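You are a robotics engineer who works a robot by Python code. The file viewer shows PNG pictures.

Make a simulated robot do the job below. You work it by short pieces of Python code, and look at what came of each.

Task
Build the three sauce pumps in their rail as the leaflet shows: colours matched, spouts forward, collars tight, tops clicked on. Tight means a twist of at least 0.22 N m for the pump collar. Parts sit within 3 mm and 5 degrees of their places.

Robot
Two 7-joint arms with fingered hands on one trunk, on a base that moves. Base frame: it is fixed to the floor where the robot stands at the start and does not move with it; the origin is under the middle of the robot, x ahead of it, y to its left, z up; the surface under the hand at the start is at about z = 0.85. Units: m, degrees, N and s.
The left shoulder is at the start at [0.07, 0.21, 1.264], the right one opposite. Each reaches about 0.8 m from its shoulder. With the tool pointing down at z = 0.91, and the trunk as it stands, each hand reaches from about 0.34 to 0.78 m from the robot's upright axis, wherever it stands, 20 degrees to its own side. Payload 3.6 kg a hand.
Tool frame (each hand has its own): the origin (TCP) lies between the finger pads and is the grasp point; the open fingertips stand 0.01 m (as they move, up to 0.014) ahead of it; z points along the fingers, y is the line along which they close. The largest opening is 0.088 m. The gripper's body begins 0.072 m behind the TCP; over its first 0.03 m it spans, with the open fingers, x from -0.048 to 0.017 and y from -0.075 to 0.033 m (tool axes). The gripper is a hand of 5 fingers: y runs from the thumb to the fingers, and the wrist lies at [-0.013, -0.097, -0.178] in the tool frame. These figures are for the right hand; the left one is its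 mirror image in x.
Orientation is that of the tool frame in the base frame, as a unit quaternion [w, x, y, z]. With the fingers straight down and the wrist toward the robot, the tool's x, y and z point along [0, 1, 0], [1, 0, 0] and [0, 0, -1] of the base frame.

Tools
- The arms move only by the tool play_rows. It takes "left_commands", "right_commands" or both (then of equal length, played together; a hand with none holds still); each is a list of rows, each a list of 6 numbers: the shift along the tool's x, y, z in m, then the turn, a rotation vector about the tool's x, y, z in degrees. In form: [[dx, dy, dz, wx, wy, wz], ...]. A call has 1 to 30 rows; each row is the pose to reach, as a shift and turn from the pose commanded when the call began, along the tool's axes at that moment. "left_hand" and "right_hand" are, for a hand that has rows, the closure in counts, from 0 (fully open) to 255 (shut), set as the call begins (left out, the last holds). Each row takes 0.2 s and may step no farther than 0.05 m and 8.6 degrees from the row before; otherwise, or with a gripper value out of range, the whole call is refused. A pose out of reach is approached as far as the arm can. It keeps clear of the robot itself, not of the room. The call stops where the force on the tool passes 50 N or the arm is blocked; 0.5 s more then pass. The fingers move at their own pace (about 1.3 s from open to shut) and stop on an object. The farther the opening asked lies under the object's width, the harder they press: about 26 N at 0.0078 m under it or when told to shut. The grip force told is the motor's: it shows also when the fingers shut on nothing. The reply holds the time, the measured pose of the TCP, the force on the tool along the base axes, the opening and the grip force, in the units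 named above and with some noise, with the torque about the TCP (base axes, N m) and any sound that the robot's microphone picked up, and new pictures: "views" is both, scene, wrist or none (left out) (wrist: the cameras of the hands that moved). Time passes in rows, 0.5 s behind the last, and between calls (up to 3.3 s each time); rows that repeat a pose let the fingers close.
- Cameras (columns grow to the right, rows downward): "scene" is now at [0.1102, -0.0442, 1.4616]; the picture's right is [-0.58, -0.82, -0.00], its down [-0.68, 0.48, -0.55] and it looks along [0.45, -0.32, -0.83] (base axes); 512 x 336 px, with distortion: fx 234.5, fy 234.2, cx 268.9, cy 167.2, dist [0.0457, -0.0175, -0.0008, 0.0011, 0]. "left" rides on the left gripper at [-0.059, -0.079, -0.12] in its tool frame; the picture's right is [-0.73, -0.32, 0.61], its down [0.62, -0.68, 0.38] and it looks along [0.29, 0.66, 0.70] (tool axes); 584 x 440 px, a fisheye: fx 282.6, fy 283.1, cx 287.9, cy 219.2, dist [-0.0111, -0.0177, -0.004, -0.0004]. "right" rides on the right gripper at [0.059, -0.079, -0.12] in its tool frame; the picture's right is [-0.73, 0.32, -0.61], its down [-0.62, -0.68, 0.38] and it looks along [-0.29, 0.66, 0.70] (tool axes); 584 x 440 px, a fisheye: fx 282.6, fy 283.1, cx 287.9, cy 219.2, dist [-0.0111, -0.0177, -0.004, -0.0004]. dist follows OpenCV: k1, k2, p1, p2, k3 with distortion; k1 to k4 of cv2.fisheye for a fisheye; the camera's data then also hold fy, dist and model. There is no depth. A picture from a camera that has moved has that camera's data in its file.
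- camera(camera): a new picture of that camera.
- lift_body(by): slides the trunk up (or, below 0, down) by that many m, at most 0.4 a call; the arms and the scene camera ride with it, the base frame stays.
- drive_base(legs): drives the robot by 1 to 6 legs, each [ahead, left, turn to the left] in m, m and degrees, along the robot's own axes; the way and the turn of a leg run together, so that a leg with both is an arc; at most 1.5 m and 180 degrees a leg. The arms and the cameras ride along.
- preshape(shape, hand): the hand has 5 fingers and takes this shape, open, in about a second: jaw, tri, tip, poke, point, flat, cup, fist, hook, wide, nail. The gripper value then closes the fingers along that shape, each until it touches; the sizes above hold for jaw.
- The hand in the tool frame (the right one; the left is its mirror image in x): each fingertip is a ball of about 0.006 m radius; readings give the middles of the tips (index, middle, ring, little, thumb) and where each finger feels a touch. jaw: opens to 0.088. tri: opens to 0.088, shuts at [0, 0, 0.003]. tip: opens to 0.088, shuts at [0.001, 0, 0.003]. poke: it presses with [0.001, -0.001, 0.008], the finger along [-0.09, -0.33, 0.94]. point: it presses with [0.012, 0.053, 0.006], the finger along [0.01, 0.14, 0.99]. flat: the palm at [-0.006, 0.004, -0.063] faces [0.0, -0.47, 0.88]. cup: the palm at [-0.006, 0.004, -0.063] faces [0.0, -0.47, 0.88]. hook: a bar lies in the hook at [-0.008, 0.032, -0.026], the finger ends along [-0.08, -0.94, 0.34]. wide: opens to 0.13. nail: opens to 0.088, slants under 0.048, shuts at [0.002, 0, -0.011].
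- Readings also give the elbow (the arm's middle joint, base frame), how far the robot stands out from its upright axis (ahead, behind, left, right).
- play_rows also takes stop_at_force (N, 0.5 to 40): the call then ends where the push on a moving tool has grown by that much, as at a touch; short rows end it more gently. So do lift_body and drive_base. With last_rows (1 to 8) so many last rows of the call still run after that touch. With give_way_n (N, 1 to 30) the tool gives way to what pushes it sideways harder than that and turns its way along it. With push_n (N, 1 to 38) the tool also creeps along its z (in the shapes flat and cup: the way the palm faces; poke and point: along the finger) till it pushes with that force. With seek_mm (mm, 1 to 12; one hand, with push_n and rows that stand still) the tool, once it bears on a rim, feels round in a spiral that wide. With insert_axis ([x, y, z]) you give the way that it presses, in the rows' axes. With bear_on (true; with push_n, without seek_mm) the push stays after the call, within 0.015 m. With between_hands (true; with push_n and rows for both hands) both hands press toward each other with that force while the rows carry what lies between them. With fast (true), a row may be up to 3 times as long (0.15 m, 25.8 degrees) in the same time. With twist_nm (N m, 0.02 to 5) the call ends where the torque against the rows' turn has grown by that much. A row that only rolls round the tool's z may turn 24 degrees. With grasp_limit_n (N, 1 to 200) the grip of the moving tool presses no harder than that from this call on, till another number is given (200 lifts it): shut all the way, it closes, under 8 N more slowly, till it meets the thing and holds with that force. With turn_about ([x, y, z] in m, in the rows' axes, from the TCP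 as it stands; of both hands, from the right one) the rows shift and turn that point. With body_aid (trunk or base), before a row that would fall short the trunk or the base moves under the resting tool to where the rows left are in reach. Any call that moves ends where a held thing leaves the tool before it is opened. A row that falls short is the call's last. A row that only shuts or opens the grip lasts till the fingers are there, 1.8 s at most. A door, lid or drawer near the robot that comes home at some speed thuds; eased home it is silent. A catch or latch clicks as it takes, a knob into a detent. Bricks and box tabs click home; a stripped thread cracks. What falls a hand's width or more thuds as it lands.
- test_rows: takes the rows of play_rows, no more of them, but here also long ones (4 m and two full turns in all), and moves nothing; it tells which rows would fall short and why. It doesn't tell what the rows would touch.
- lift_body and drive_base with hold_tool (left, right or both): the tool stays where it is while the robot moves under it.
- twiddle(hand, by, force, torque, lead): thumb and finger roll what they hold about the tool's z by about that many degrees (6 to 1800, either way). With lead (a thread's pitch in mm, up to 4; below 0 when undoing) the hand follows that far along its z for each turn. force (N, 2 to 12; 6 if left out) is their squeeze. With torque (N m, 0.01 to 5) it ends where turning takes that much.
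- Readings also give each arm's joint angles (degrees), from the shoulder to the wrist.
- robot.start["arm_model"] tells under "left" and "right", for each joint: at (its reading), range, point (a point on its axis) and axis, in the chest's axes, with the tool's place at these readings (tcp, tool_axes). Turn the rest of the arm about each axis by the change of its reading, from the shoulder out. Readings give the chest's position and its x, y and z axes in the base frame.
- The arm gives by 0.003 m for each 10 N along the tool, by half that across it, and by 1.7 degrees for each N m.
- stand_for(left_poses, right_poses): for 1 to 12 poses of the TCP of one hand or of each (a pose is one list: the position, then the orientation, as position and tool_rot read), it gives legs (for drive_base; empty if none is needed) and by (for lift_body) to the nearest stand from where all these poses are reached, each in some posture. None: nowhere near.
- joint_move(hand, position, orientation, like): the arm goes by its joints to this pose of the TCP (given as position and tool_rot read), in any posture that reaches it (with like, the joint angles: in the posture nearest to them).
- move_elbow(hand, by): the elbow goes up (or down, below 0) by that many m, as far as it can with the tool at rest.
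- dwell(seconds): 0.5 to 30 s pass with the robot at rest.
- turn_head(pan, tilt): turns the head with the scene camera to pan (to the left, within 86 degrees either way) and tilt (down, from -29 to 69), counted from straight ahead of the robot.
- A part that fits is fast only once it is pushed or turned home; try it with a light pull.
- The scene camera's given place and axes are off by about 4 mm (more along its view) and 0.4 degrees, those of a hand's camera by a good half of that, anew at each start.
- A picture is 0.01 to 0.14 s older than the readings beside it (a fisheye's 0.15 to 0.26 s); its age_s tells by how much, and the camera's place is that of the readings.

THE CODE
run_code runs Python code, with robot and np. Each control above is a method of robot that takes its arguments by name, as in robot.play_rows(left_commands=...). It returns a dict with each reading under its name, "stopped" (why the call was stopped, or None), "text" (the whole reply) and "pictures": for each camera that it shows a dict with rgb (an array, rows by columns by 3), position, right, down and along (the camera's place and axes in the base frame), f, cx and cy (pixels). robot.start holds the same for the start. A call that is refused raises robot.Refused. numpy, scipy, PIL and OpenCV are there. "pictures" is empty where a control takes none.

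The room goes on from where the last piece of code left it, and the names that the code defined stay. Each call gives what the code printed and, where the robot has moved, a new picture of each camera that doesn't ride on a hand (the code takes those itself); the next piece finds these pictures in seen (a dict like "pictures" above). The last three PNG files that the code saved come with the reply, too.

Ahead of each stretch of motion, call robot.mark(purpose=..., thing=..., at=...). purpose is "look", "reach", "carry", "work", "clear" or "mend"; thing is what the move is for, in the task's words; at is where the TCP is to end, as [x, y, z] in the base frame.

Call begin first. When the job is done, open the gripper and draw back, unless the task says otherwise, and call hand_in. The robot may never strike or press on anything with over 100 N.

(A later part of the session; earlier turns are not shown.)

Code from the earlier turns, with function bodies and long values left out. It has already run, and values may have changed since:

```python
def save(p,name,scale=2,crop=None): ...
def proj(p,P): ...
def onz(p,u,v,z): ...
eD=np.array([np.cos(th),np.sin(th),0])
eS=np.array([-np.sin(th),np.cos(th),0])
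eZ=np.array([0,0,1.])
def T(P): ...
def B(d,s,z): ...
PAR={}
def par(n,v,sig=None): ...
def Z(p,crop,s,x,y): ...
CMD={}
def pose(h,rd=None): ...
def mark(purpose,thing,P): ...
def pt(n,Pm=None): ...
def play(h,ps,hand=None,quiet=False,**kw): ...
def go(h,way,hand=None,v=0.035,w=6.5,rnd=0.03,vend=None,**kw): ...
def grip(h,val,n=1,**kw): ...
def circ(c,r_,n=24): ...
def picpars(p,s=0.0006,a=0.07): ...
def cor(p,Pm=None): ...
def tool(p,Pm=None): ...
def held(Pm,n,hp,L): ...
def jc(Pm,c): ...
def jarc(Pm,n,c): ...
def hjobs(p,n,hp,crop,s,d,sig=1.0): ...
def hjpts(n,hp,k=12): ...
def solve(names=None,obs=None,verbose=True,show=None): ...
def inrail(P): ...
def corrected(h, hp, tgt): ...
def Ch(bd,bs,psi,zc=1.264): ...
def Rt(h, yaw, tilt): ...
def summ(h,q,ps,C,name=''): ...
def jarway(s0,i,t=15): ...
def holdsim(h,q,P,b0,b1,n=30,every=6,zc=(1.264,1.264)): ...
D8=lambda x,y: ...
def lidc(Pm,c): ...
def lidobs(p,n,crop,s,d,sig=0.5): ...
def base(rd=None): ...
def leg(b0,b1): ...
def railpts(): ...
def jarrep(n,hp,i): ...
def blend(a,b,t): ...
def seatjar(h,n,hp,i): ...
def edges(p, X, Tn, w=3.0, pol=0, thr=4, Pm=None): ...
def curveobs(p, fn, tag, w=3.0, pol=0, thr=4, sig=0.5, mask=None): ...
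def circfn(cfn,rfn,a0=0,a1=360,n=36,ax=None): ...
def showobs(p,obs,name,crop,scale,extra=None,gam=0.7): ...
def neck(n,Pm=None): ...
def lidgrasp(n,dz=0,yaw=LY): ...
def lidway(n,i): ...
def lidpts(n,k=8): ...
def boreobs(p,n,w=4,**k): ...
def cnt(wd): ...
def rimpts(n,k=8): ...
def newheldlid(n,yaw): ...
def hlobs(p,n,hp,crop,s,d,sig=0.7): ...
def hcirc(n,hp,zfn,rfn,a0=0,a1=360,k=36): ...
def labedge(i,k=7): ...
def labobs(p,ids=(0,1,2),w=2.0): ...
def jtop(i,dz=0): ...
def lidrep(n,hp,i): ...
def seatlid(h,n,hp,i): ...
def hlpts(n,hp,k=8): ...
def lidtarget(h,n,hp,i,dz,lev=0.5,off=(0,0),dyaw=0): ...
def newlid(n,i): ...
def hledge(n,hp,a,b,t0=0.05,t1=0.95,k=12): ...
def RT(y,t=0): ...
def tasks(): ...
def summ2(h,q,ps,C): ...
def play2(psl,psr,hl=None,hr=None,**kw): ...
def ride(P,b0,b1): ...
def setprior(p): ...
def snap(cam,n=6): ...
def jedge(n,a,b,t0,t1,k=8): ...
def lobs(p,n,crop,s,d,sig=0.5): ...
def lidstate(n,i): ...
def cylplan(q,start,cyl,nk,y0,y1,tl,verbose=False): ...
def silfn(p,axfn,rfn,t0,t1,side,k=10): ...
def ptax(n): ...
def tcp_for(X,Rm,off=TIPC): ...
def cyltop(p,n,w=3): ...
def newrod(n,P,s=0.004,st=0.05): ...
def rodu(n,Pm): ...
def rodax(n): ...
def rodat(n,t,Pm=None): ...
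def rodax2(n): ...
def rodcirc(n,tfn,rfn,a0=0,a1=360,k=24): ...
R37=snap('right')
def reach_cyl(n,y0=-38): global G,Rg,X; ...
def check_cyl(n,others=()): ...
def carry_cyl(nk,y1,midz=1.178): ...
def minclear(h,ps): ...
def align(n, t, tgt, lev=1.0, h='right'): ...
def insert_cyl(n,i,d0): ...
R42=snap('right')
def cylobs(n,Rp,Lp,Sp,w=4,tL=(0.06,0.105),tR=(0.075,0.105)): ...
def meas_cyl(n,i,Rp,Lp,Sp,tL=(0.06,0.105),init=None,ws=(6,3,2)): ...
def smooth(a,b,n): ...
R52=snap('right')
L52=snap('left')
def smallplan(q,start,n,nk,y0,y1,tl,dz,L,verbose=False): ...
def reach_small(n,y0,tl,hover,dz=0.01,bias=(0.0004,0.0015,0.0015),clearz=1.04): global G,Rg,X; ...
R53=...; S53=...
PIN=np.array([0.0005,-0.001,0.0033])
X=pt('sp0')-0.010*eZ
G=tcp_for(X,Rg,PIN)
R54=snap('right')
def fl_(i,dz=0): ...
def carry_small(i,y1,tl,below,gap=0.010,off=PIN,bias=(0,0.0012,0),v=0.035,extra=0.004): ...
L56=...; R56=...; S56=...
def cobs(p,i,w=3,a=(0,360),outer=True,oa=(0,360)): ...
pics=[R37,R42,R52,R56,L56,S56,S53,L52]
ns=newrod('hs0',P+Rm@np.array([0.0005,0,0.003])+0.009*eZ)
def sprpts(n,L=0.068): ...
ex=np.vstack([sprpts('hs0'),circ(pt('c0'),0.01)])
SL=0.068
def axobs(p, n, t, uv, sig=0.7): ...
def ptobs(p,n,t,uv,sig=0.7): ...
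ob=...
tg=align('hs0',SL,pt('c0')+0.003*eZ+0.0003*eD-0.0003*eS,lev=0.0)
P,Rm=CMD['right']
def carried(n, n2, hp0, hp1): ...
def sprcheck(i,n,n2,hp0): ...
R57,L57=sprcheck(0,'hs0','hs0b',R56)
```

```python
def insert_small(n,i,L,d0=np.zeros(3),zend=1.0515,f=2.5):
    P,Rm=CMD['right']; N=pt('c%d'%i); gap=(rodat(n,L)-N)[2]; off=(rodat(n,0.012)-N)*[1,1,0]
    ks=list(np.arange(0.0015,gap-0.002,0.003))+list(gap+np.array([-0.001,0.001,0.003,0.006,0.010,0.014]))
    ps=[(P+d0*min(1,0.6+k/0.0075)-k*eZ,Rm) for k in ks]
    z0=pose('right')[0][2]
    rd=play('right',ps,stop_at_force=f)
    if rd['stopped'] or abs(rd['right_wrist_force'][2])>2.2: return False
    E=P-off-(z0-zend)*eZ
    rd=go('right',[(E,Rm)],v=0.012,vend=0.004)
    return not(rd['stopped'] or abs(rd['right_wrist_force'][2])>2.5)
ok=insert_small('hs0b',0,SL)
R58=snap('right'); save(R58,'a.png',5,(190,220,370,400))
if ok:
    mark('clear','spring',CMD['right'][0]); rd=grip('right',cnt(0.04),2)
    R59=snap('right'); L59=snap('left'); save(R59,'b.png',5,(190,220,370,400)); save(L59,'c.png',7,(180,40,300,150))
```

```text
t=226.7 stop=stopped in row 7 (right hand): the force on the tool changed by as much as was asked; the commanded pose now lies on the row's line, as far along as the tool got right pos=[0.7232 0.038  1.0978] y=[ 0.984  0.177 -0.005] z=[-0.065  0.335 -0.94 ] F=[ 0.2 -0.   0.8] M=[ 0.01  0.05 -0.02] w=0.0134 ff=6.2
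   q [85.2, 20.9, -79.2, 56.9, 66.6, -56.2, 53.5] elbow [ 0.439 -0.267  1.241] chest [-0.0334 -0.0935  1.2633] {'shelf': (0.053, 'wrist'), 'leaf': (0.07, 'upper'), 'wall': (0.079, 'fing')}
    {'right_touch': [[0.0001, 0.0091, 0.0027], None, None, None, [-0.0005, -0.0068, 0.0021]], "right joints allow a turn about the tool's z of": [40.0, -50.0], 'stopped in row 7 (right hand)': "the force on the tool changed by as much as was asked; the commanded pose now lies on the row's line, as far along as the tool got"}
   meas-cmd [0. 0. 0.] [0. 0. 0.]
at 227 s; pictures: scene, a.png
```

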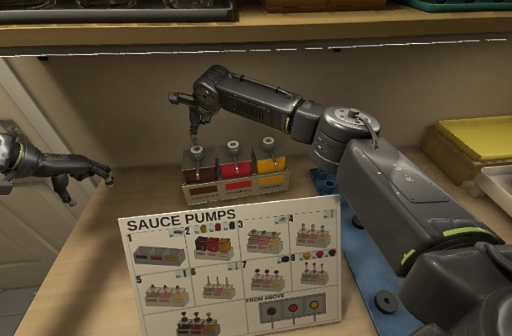

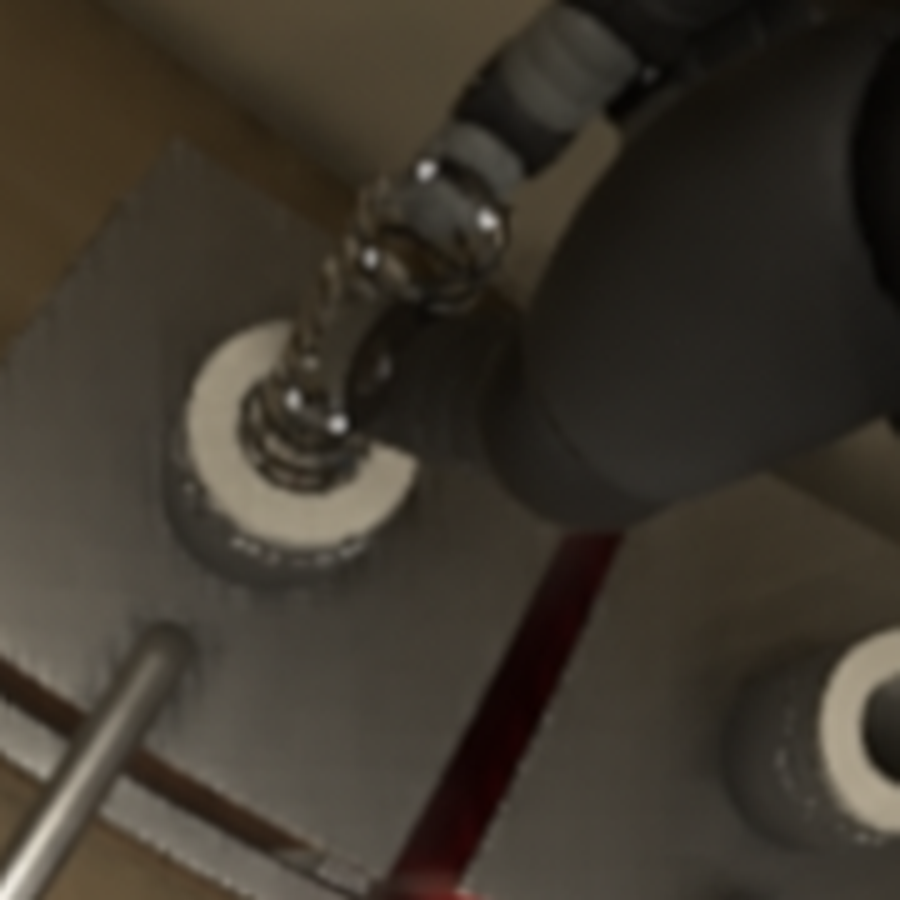

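```python
R58,L58=sprcheck(0,'hs0b','hs0c',R57)
S58=snap('scene'); showobs(S58,[],'c.png',(180,115,215,160),18,np.vstack([sprpts('hs0c'),circ(pt('c0'),0.01)]))
print(T(tool(R58)[0]-tool(R57)[0]))
```

```text
bottom [-0.0014 -0.0006 -0.0023]
[-0.0015 -0.0004 -0.0071]
at 227 s; pictures: a.png, b.png, c.png
```

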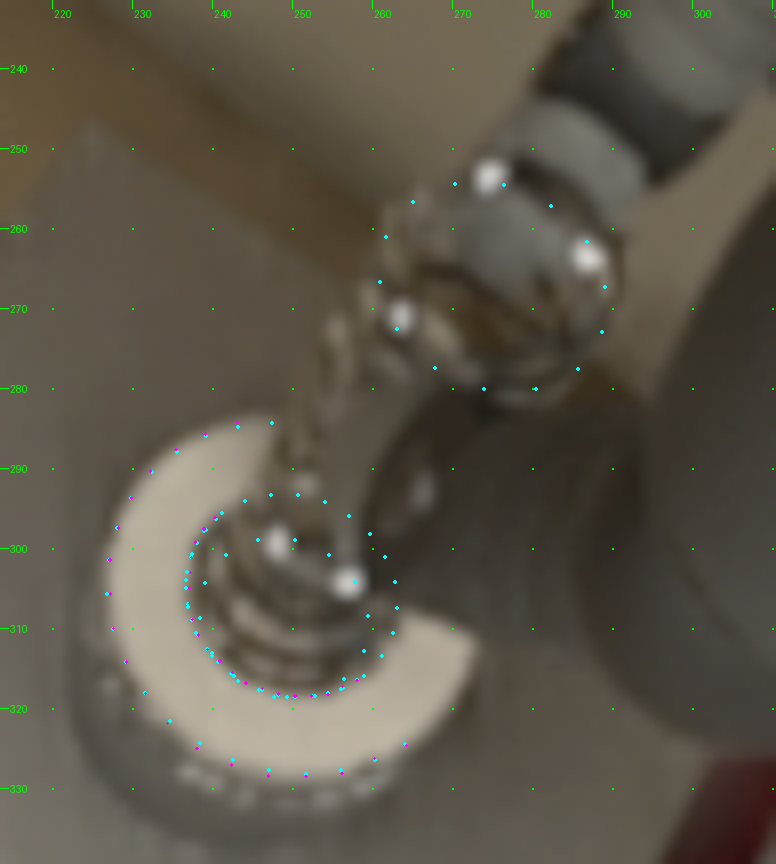

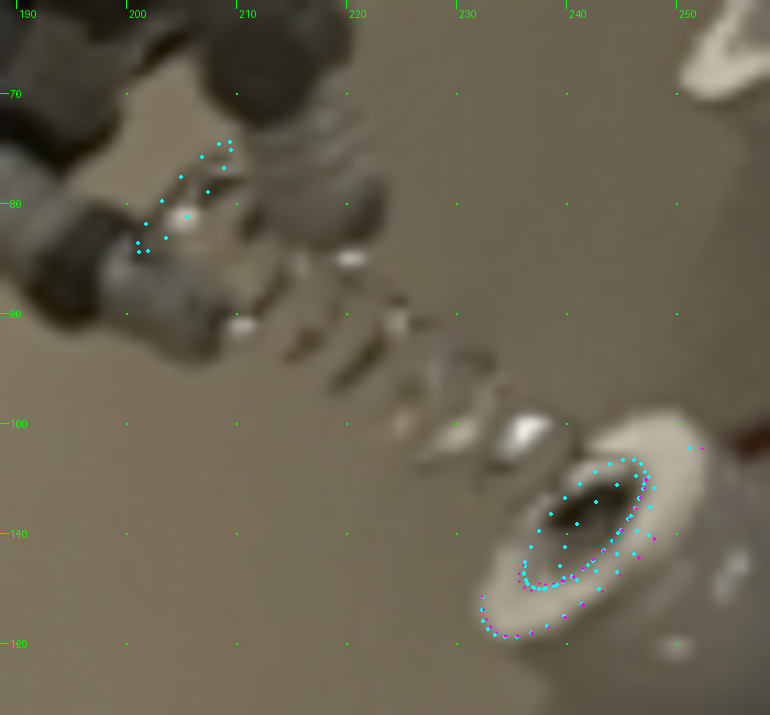

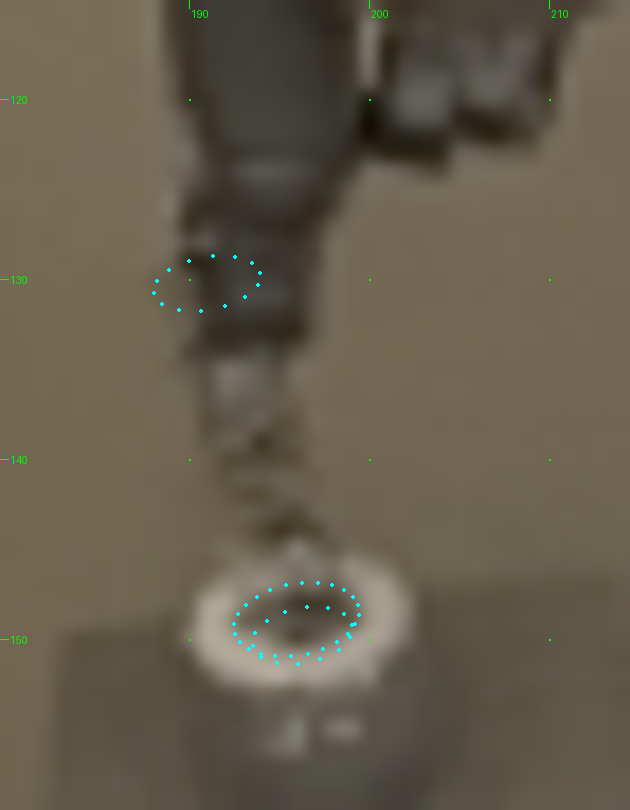

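```python
P,Rm=CMD['right']; d0=B(0.0017,0.0005,0); mark('mend','spring',fl_(0,0.012))
ps=[(P+0.5*d0+0.0008*eZ,Rm),(P+d0+0.0008*eZ,Rm)]+[(P+d0-k*eZ,Rm) for k in(0.0005,0.002,0.004,0.007,0.011)]
rd=play('right',ps,stop_at_force=2.5)
R59,L59=sprcheck(0,'hs0b','hs0c',R57)
```

```text
t=228.7 stop=None right pos=[0.7271 0.0388 1.0865] y=[ 0.984  0.177 -0.005] z=[-0.065  0.335 -0.94 ] F=[-0.5 -0.5 -0.8] M=[-0.01  0.02  0.02] w=0.0131 ff=6.2
   q [84.1, 20.5, -79.2, 56.0, 66.1, -55.1, 53.2] elbow [ 0.439 -0.268  1.235] chest [-0.0334 -0.0936  1.2633] {'shelf': (0.064, 'wrist'), 'leaf': (0.064, 'upper'), 'wall': (0.075, 'fing')}
    {'right_touch': [[0.0014, 0.0084, 0.0031], None, None, None, [0.0, -0.0065, 0.0022]], "right joints allow a turn about the tool's z of": [40.0, -50.0]}
   meas-cmd [ 0.0022  0.0003 -0.0003] [0. 0. 0.]
bottom [ 0.0001  0.0008 -0.0144]
at 229 s; pictures: scene, a.png, b.png
```

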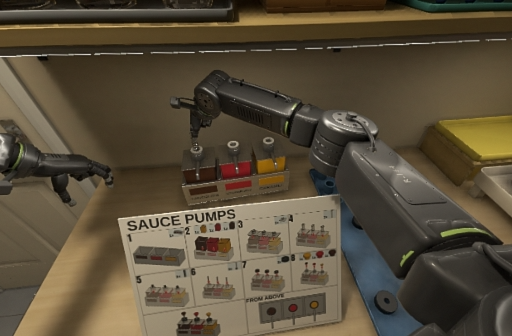

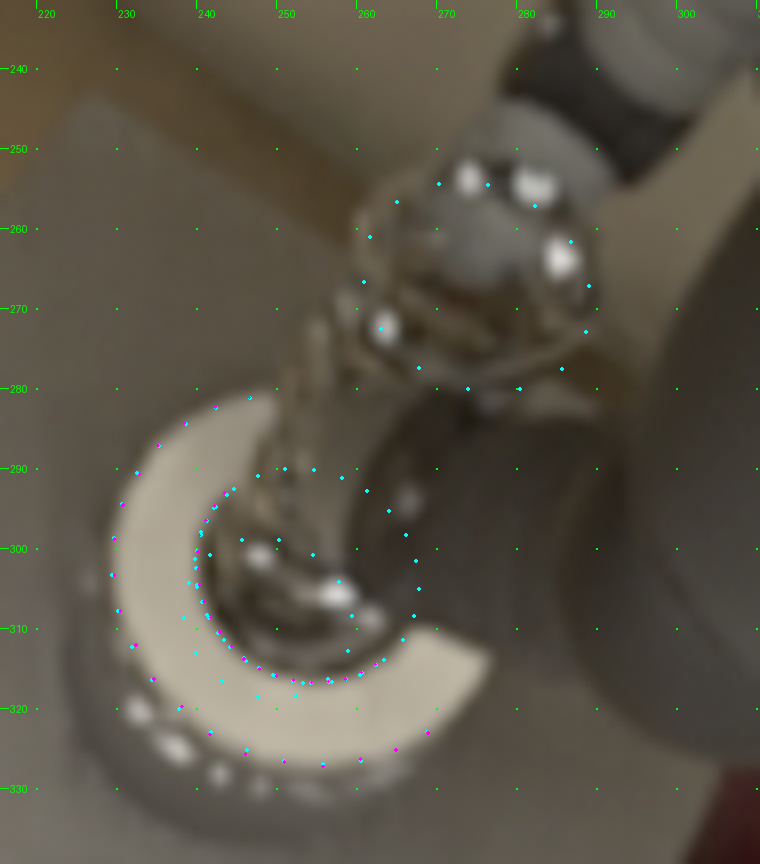

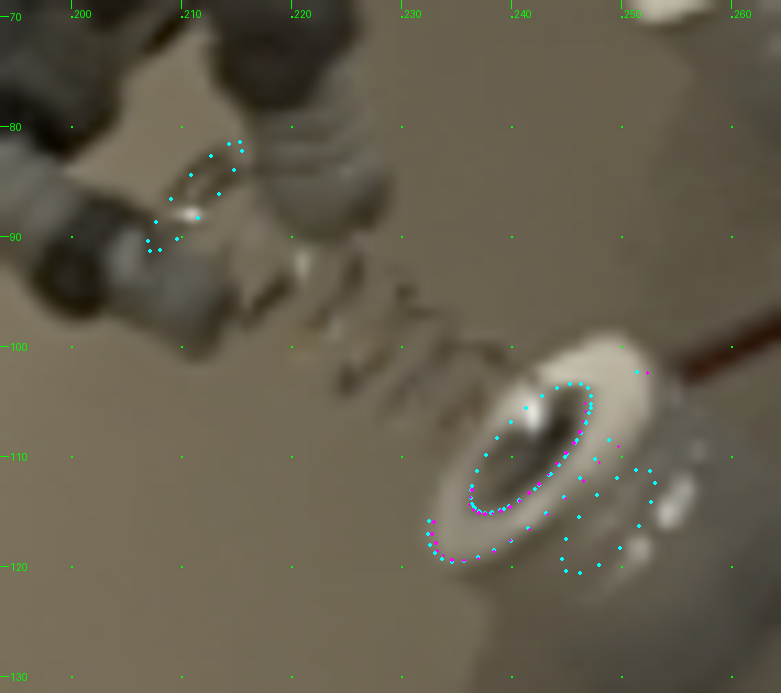

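```python
P,Rm=CMD['right']; off=(rodat('hs0c',0.012)-pt('c0'))*[1,1,0]
E=P-off-(pose('right')[0][2]-1.0515)*eZ; mark('carry','spring',E)
rd=go('right',[(E,Rm)],v=0.012,vend=0.004)
if not rd['stopped'] and abs(rd['right_wrist_force'][2])<2.5:
    mark('clear','spring',CMD['right'][0]); rd=grip('right',cnt(0.04),2)
R60=snap('right'); L60=snap('left'); save(R60,'a.png',5,(190,220,370,400)); save(L60,'b.png',7,(180,40,300,150))
```

```text
t=230.1 stop=None right pos=[0.7235 0.0371 1.0505] y=[ 0.984  0.177 -0.005] z=[-0.065  0.335 -0.94 ] F=[-1.  -0.3  0.1] M=[-0.01 -0.01  0.  ] w=0.0131 ff=6.3
   q [80.5, 20.8, -79.5, 56.3, 63.7, -52.0, 54.2] elbow [ 0.441 -0.269  1.218] chest [-0.0333 -0.0936  1.2633] {'shelf': (0.092, 'fore'), 'leaf': (0.045, 'upper'), 'wall': (0.078, 'fing')}
    {'right_touch': [[-0.0001, 0.0093, 0.0029], None, None, None, [0.0009, -0.008, 0.0023]], "right joints allow a turn about the tool's z of": [40.0, -50.0]}
   meas-cmd [ 0.0002  0.0001 -0.0013] [-0.  0. -0.]
t=232.3 stop=None right pos=[0.7234 0.0371 1.0507] y=[ 0.984  0.177 -0.005] z=[-0.065  0.335 -0.94 ] F=[0.2 0.6 1.1] M=[-0.01 -0.01 -0.04] w=0.0392 ff=0.1
   q [80.5, 20.8, -79.5, 56.3, 63.8, -52.0, 54.1] elbow [ 0.441 -0.269  1.218] chest [-0.0334 -0.0935  1.2633] {'shelf': (0.092, 'fore'), 'leaf': (0.045, 'upper'), 'wall': (0.078, 'fing')}
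    {'left_mean force': [-0.04, 0.11, 0.11], 'right_mean force': [0.06, 0.25, -0.05], "right joints allow a turn about the tool's z of": [40.0, -50.0]}
   meas-cmd [ 0.0002  0.0001 -0.0011] [-0.  0. -0.]
at 232 s; pictures: scene, a.png, b.png
```

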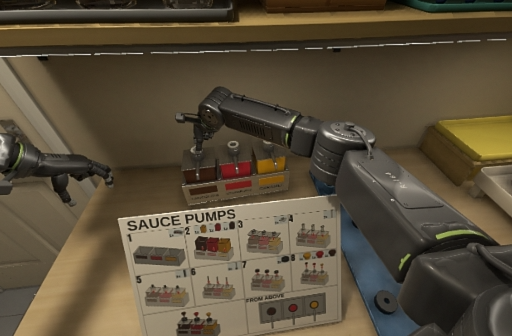

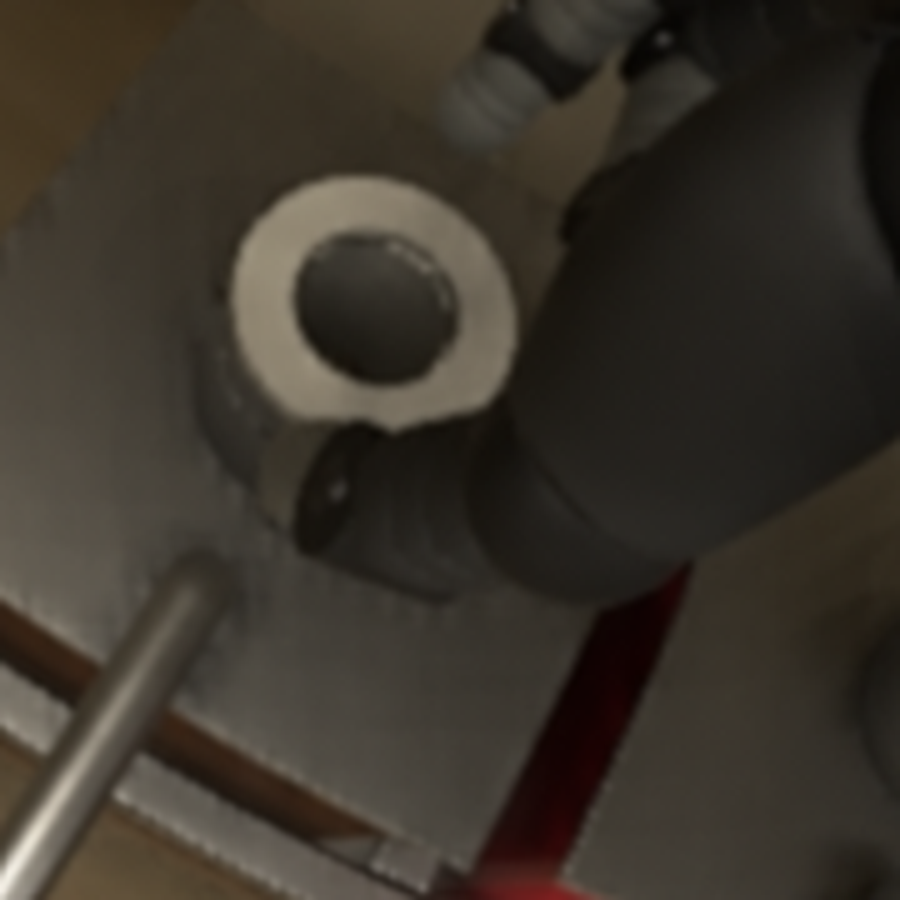

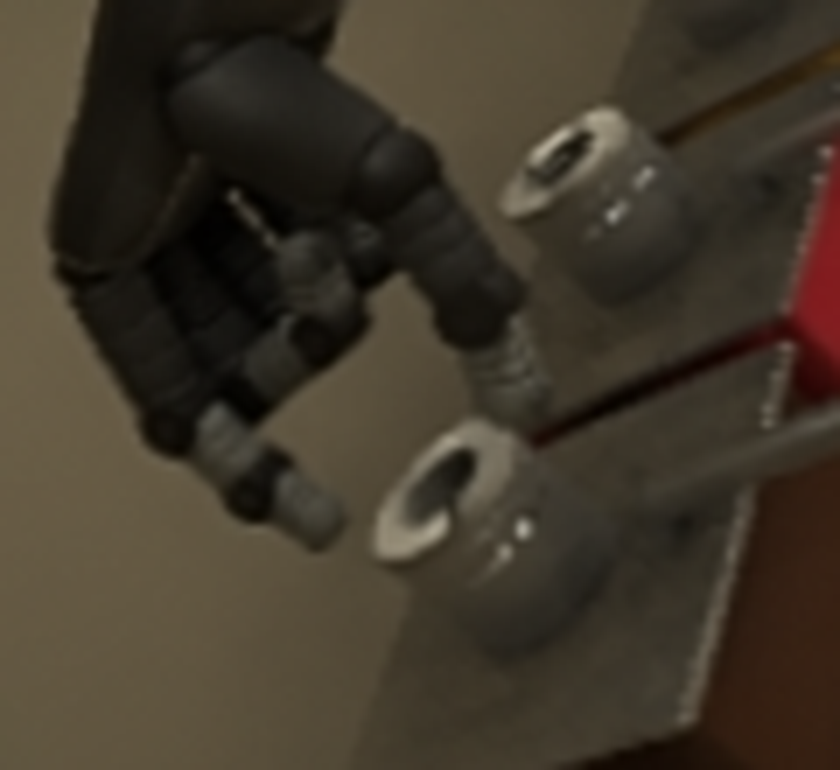

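```python
for n,pts in(('sp1',[Z(cor(R54),(190,150),5,338,112),Z(cor(R53),(190,150),5,298,277)]),('sp2',[(cor(R53),241.3,146.0)])):
    Xs=np.array([T(onz(*o,0.922)) for o in pts]); print(n,Xs)
    if n=='sp1': PAR[n+'.d'],PAR[n+'.s']=Xs.mean(0)[:2]
    PAR[n+'.z']=0.922
PAR['sp2.d']=PAR['sp1.d']+0.0707; PAR['sp2.s']=PAR['sp1.s']+0.0016
def check_small(n,r_,L,dz=0.010):
    p=snap('right'); P,Rm=tool(p); miss=X-P-Rm@PIN; print('by pose: along y',(miss@Rm[:,1]).round(4),'across',(miss@np.cross(Rm[:,1],eZ)).round(4),'z',miss[2].round(4))
    showobs(p,[],'a.png',(220,220,320,340),8,np.vstack([circ(pt(n)-k*eZ,r_,12) for k in(0,L)])); return p
def miss_from(p,uv,z,dz=0.010):
    P,Rm=tool(p); Xt=onz(cor(p),*uv,z); miss=Xt-dz*eZ-P-Rm@PIN; print('by picture: along y',(miss@Rm[:,1]).round(4),'across',(miss@np.cross(Rm[:,1],eZ)).round(4),'z',miss[2].round(4)); return miss
ps=reach_small('sp1',-30,20,0.0,bias=(0.001,0.0005,0.0)); mc=minclear('right',ps); print(mc,len(ps))
print([tuple(T(p[0]).round(3)) for p in ps[-8:]])
if mc[0]>0.015 and mc[1]<0.002 and mc[2]>5:
    mark('reach','spring',G); rd=play('right',ps,cnt(0.04))
    R61=check_small('sp1',0.008,0.068)
```

```text
sp1 [[ 0.6709 -0.5132  0.922 ]
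 [ 0.6717 -0.5129  0.922 ]]
sp2 [[ 0.7402 -0.5113  0.922 ]]
(0.047, np.float64(7.585664508995473e-05), np.float64(24.225902018488696)) 20
[(np.float64(0.686), np.float64(-0.371), np.float64(1.034)), (np.float64(0.683), np.float64(-0.404), np.float64(1.023)), (np.float64(0.68), np.float64(-0.437), np.float64(1.011)), (np.float64(0.677), np.float64(-0.467), np.float64(0.998)), (np.float64(0.675), np.float64(-0.491), np.float64(0.974)), (np.float64(0.673), np.float64(-0.509), np.float64(0.947)), (np.float64(0.673), np.float64(-0.514), np.float64(0.926)), (np.float64(0.673), np.float64(-0.514), np.float64(0.915))]
t=237.6 stop=None right pos=[ 0.6699 -0.5131  0.9169] y=[ 0.865 -0.503  0.001] z=[ 0.174  0.298 -0.939] F=[-0.4 -0.2  0. ] M=[-0.02 -0.01 -0.03] w=0.0392 ff=0.1
   q [53.9, 79.8, -82.2, 72.4, 66.8, -23.0, 66.6] elbow [ 0.291 -0.542  1.215] chest [-0.0353 -0.0943  1.2638] {'shelf': (0.187, 'fore'), 'leaf': (0.189, 'fore'), 'wall': (0.151, 'fing')}
    {"right joints allow a turn about the tool's z of": [90.0, 0.0]}
   meas-cmd [-0.0026  0.001   0.0014] [ 0.11 -0.1  -0.17]
by pose: along y 0.0009 across 0.0014 z -0.0019
at 238 s; pictures: scene, a.png
```

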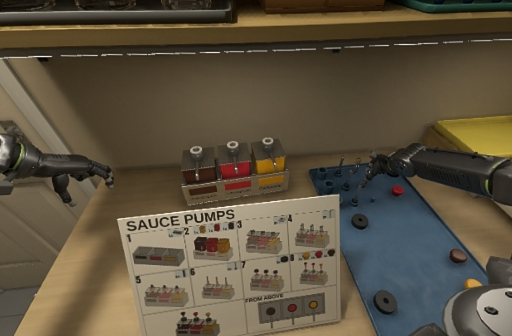

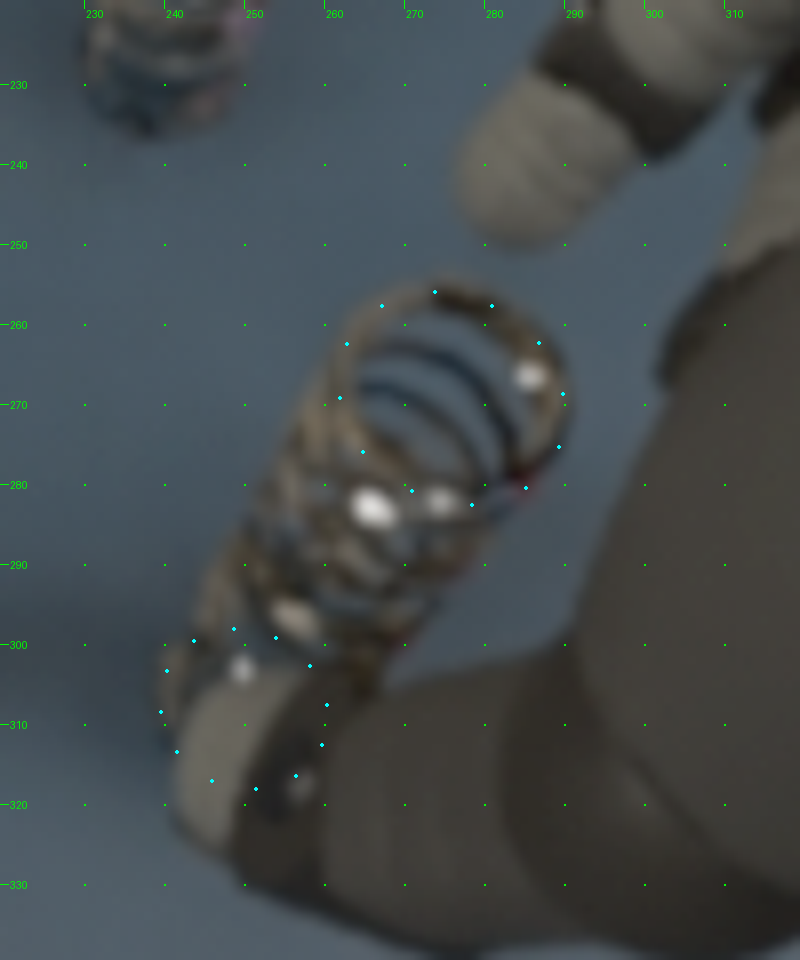

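```python
miss_from(R61,(275.5,268),0.922)
rd=grip('right',255,4,grasp_limit_n=6); print(rd['right_fingertips'])
def meas_spr(n,i):
    Rp=snap('right'); Lp=snap('left'); Sp=snap('scene')
    for it in range(2):
        ob=cobs(Rp,i,3,(80,250),oa=(40,250))+cobs(Lp,i,1.5,(20,200),oa=(20,200))+labobs(Lp)+labobs(Sp)
        solve(picpars(Rp)+picpars(Lp)+picpars(Sp),ob,verbose=False)
    P,Rm=tool(Rp); newrod(n,P+Rm@np.array([0.0005,0,0.003])+0.008*eZ); c=pt('c%d'%i)
    ex=np.vstack([sprpts(n),circ(c,0.01)]); print('bottom',T(rodat(n,SL)-c)); print('model px',proj(cor(Rp),np.array([rodat(n,0),rodat(n,SL)])).round(1),proj(cor(Lp),np.array([rodat(n,0),rodat(n,0.04),rodat(n,SL)])).round(1))
    def box(p,m): uv=proj(cor(p),ex); a=np.maximum(uv.min(0)-m,0); b=uv.max(0)+m; return tuple(int(x) for x in(*a,*b))
    showobs(Rp,ob,'a.png',box(Rp,22),8,ex); showobs(Lp,ob,'b.png',box(Lp,12),11,ex); showobs(Sp,ob,'c.png',box(Sp,8),18,ex); return Rp,Lp,Sp
if rd['right_touch'][0] and rd['right_touch'][4] and rd['right_width']>0.01:
    ps=carry_small(1,0,20,0.061,gap=0.007,bias=(-0.0005,0.0012,0),extra=0.007); mc=minclear('right',ps); print(mc)
    if mc[0]>0.015 and mc[1]<0.002 and mc[2]>5:
        mark('carry','spring',fl_(1,0.012)); rd=play('right',ps); print(rd['right_fingertips'])
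        R62,L62,S62=meas_spr('hs1',1)
```

```text
by picture: along y 0.0013 across 0.0008 z -0.0019
t=239.8 stop=None right pos=[ 0.67   -0.5129  0.9168] y=[ 0.865 -0.503  0.001] z=[ 0.174  0.298 -0.939] F=[ 0.2  0.3 -1. ] M=[0.02 0.01 0.02] w=0.0109 ff=6.3
   q [53.9, 79.8, -82.2, 72.4, 66.8, -23.0, 66.6] elbow [ 0.291 -0.542  1.215] chest [-0.0352 -0.0943  1.2638] {'shelf': (0.187, 'fore'), 'leaf': (0.189, 'fore'), 'wall': (0.151, 'fing')}
    {'left_mean force': [-0.14, -0.11, -0.08], 'right_mean force': [-0.16, -0.07, 0.01], 'right_touch': [[-0.0004, 0.0046, 0.0022], None, None, None, [-0.001, -0.0101, 0.0021]], "right joints allow a turn about the tool's z of": [90.0, 0.0]}
   meas-cmd [-0.0025  0.0013  0.0013] [ 0.11 -0.1  -0.17]
[[0.0007, 0.0082, 0.0025], [-0.0076, -0.0035, -0.0465], [-0.0202, -0.0059, -0.0517], [-0.0303, -0.0068, -0.0585], [0.0004, -0.0143, 0.0019]]
(0.026, np.float64(8.595564975692737e-05), np.float64(17.010857441919995))
t=245.4 stop=None right pos=[ 0.7354 -0.0677  1.1092] y=[ 1.     0.    -0.005] z=[-0.004  0.343 -0.939] F=[ 0.2 -0.2 -0.7] M=[-0.01 -0.    0.  ] w=0.0119 ff=6.3
   q [84.5, 36.6, -77.5, 71.3, 62.5, -60.7, 62.5] elbow [ 0.432 -0.354  1.243] chest [-0.0335 -0.0925  1.2618] {'shelf': (0.042, 'wrist'), 'leaf': (0.08, 'upper'), 'wall': (0.07, 'fing')}
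    {'right_touch': [[-0.0004, 0.0049, 0.0039], None, None, None, [-0.0019, -0.01, 0.0016]], "right joints allow a turn about the tool's z of": [60.0, -80.0]}
   meas-cmd [-0.      0.0013 -0.0002] [0.07 0.26 0.01]
[[0.0007, 0.0082, 0.0025], [-0.0068, -0.0017, -0.0492], [-0.0208, -0.0038, -0.0547], [-0.0301, -0.0053, -0.0586], [0.0013, -0.0148, 0.0025]]
bottom [0.0008 0.0041 0.0089]
model px [[274.2 267.8]
 [248.7 306.9]] [[224.6  32.5]
 [242.7  49.1]
 [254.8  60.6]]
at 245 s; pictures: scene, a.png, b.png, c.png
```

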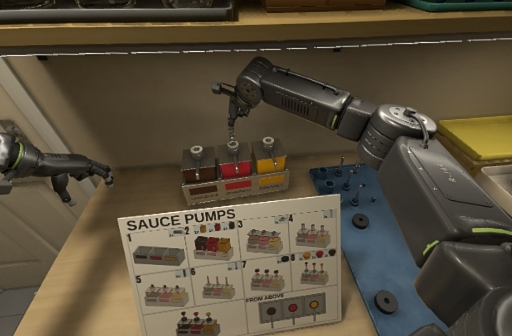

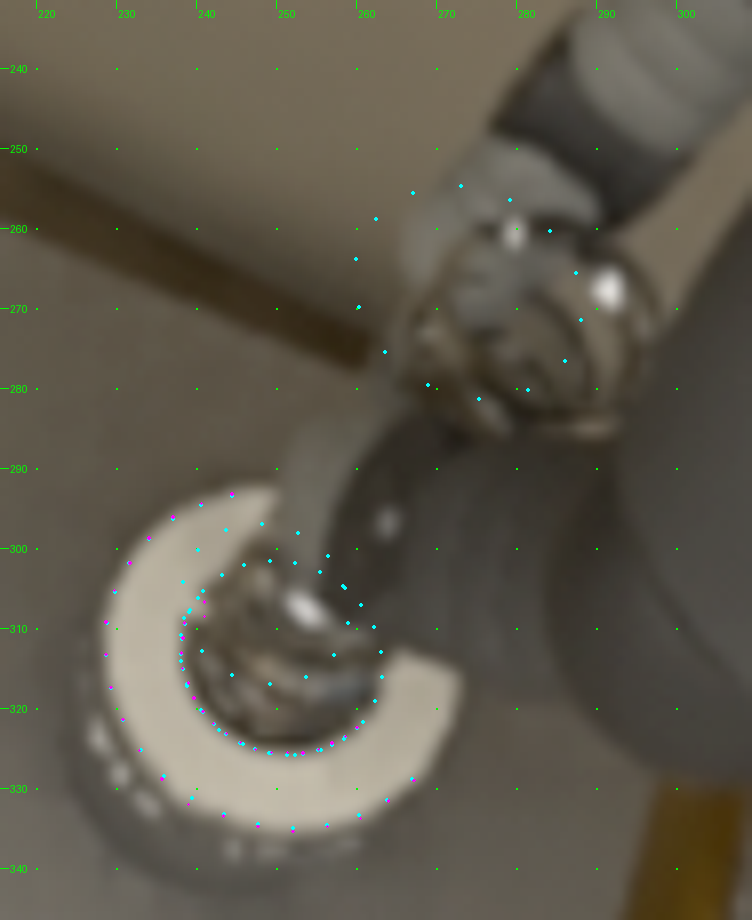

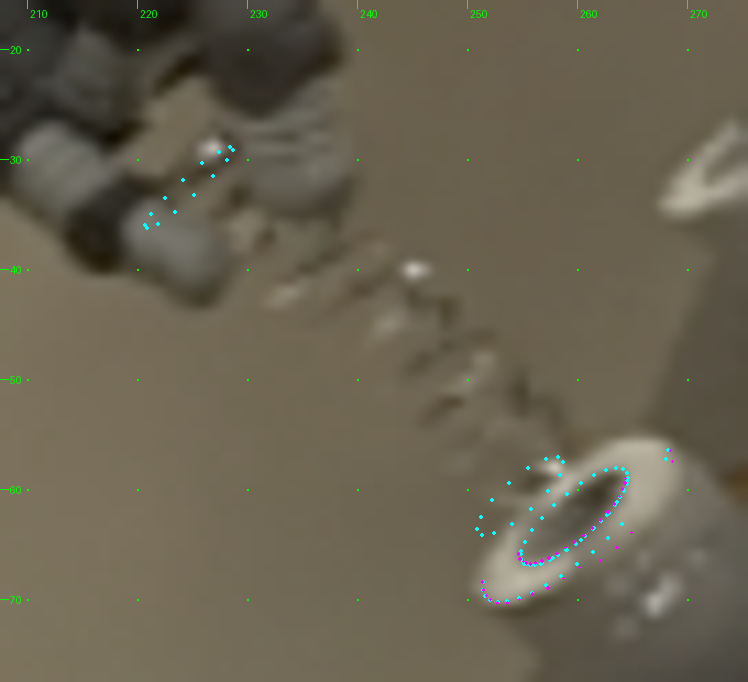

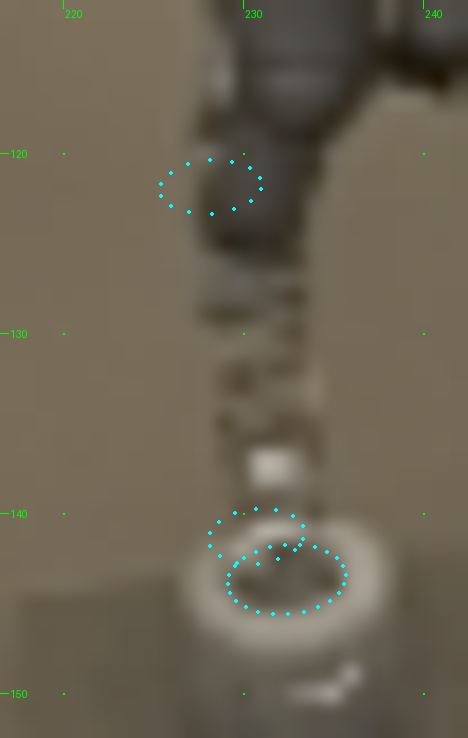

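```python
ns=['hs1.'+k for k in('d','s','z','td','ts')]
ob=[ptobs(R62,'hs1',0,(282.8,272.5),1.0),ptobs(R62,'hs1',SL,(250.8,312.8)),axobs(L62,'hs1',0.025,(239.5,42.3)),axobs(L62,'hs1',0.05,(250,52),0.7),axobs(L62,'hs1',0.0,(225.5,31),1.0),axobs(S62,'hs1',0.05,(231.6,137),0.4)]
solve(ns,ob); print('top',T(pt('hs1')-pt('c1')),'bottom',T(rodat('hs1',SL)-pt('c1')))
ex=np.vstack([rodcirc('hs1',lambda Pm:t,lambda Pm:0.0084,k=14)(PAR)[0] for t in(0,0.034,SL)])
showobs(R62,[],'a.png',(220,240,310,345),8,ex); showobs(L62,[],'b.png',(215,20,275,75),14,ex)
```

```text
R_142:pt=0.23 R_142:pt=0.13 L_143:ax=0.15 L_143:ax=0.00 L_143:ax=0.64 S_144:ax=0.14
hs1.d=0.7359(1.1); hs1.s=-0.0700(0.6); hs1.z=1.1146(2.0); hs1.td=-0.0477(12.9); hs1.ts=0.0260(10.9)
top [ 0.0006 -0.001   0.0767] bottom [-0.0026  0.0007  0.0088]
at 245 s; pictures: a.png, b.png
```

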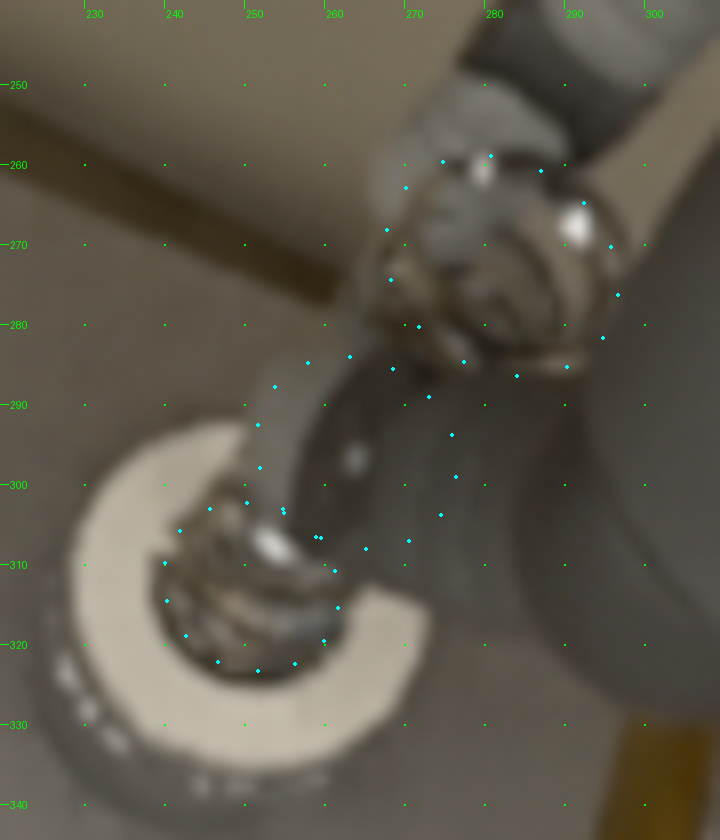

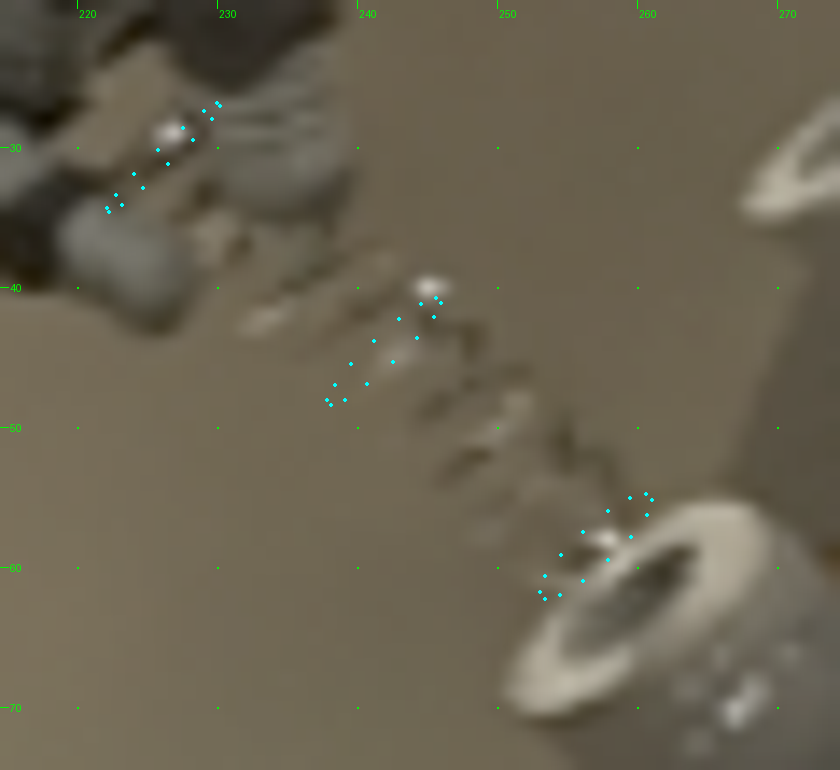

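```python
def sprpts(n,L=0.068): return np.vstack([rodcirc(n,lambda Pm:t,lambda Pm:0.0084,k=14)(PAR)[0] for t in(0,L)])
tg=align('hs1',SL,pt('c1')+0.003*eZ,lev=0.8); P,Rm=CMD['right']; print(T(tg[0]-P))
rd=play('right',smooth((P,Rm),tg,4)); R63,L63=sprcheck(1,'hs1','hs1b',R62)
```

```text
[ 0.0002  0.0006 -0.0058]
t=246.6 stop=None right pos=[ 0.7369 -0.0685  1.103 ] y=[0.999 0.    0.034] z=[ 0.032  0.321 -0.946] F=[ 0.2  0.2 -0.5] M=[ 0.03 -0.03 -0.02] w=0.0116 ff=5.8
   q [83.8, 37.0, -78.3, 73.1, 59.1, -59.8, 64.5] elbow [ 0.433 -0.353  1.241] chest [-0.0335 -0.0925  1.2618] {'shelf': (0.051, 'wrist'), 'leaf': (0.077, 'fore'), 'wall': (0.069, 'fing')}
    {'right_touch': [[-0.0004, 0.005, 0.0034], None, None, None, [-0.0006, -0.0095, 0.0014]], "right joints allow a turn about the tool's z of": [60.0, -80.0]}
   meas-cmd [ 0.0012 -0.     -0.0006] [-0.06  0.25  0.  ]
bottom [-0.0002 -0.0011  0.0023]
at 247 s; pictures: scene, a.png, b.png
```

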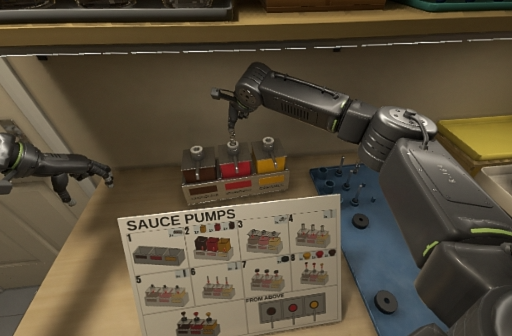

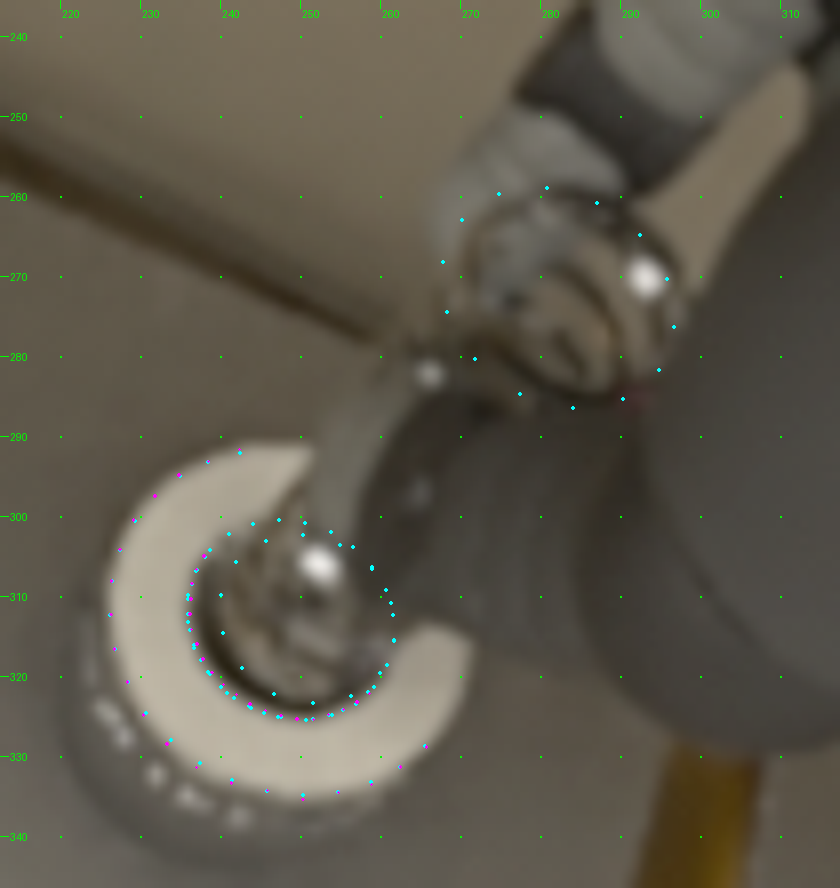

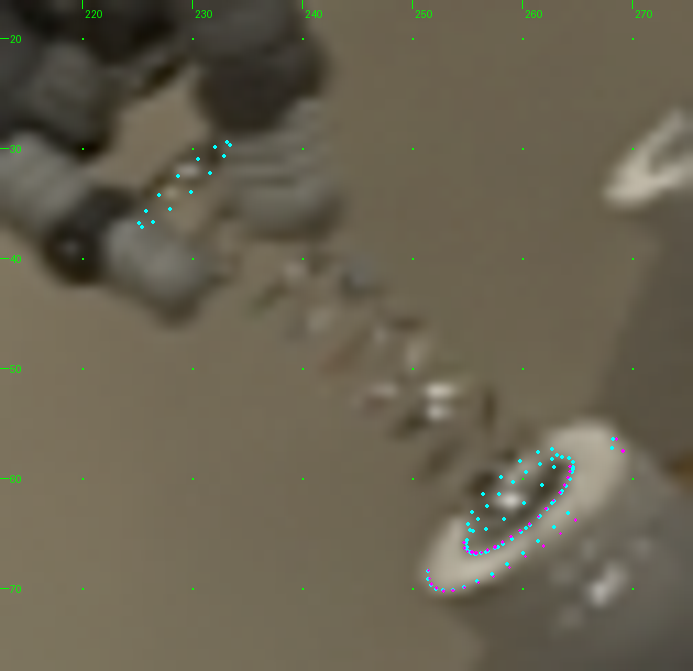

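```python
ok=insert_small('hs1b',1,SL,B(0.0002,0.0006,0))
if ok:
    mark('clear','spring',CMD['right'][0]); rd=grip('right',cnt(0.04),2)
    R64=snap('right'); L64=snap('left'); save(R64,'a.png',5,(190,220,370,400)); save(L64,'b.png',7,(200,10,320,120))
else: R64,L64=sprcheck(1,'hs1','hs1c',R62)
```

```text
t=248.4 stop=None right pos=[ 0.7365 -0.0678  1.0876] y=[ 0.999 -0.002  0.034] z=[ 0.033  0.323 -0.946] F=[ 0.3  0.3 -0.8] M=[-0.03  0.02  0.02] w=0.0116 ff=6.0
   q [82.2, 36.9, -78.5, 72.8, 58.0, -58.3, 64.9] elbow [ 0.428 -0.356  1.231] chest [-0.0336 -0.0925  1.2618] {'shelf': (0.066, 'wrist'), 'leaf': (0.069, 'fore'), 'wall': (0.069, 'fing')}
    {'right_touch': [[-0.0006, 0.0057, 0.0026], None, None, None, [-0.0007, -0.0092, 0.0024]], "right joints allow a turn about the tool's z of": [60.0, -80.0]}
   meas-cmd [0.0005 0.     0.0003] [ 0.03  0.21 -0.16]
t=249.8 stop=None right pos=[ 0.7335 -0.0663  1.0525] y=[ 0.999 -0.003  0.036] z=[ 0.034  0.324 -0.945] F=[-0.1  0.3  0.3] M=[ 0.01 -0.02  0.04] w=0.0116 ff=6.4
   q [78.5, 36.7, -78.9, 72.7, 55.0, -55.2, 66.7] elbow [ 0.43  -0.353  1.215] chest [-0.0335 -0.0925  1.2618] {'shelf': (0.096, 'fore'), 'leaf': (0.051, 'fore'), 'wall': (0.072, 'fing')}
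    {'right_touch': [[0.0, 0.0057, 0.0031], None, None, None, [-0.0009, -0.01, 0.002]], "right joints allow a turn about the tool's z of": [70.0, -80.0]}
   meas-cmd [-0.0018  0.0008  0.0004] [ 0.12  0.15 -0.17]
t=251.8 stop=None right pos=[ 0.7334 -0.0663  1.0527] y=[0.999 0.    0.035] z=[ 0.033  0.323 -0.946] F=[ 0.2  0.2 -0.5] M=[ 0.01  0.01 -0.01] w=0.0408 ff=0.0
   q [78.6, 36.7, -78.9, 72.7, 55.0, -55.2, 66.7] elbow [ 0.427 -0.353  1.217] chest [-0.0336 -0.0925  1.2618] {'shelf': (0.095, 'fore'), 'leaf': (0.051, 'fore'), 'wall': (0.072, 'fing')}
    {'left_mean force': [0.22, -0.27, -0.17], 'right_mean force': [0.03, 0.13, -0.12], "right joints allow a turn about the tool's z of": [70.0, -80.0]}
   meas-cmd [-0.0019  0.0008  0.0006] [ 0.03  0.18 -0.01]
at 252 s; pictures: scene, a.png, b.png
```

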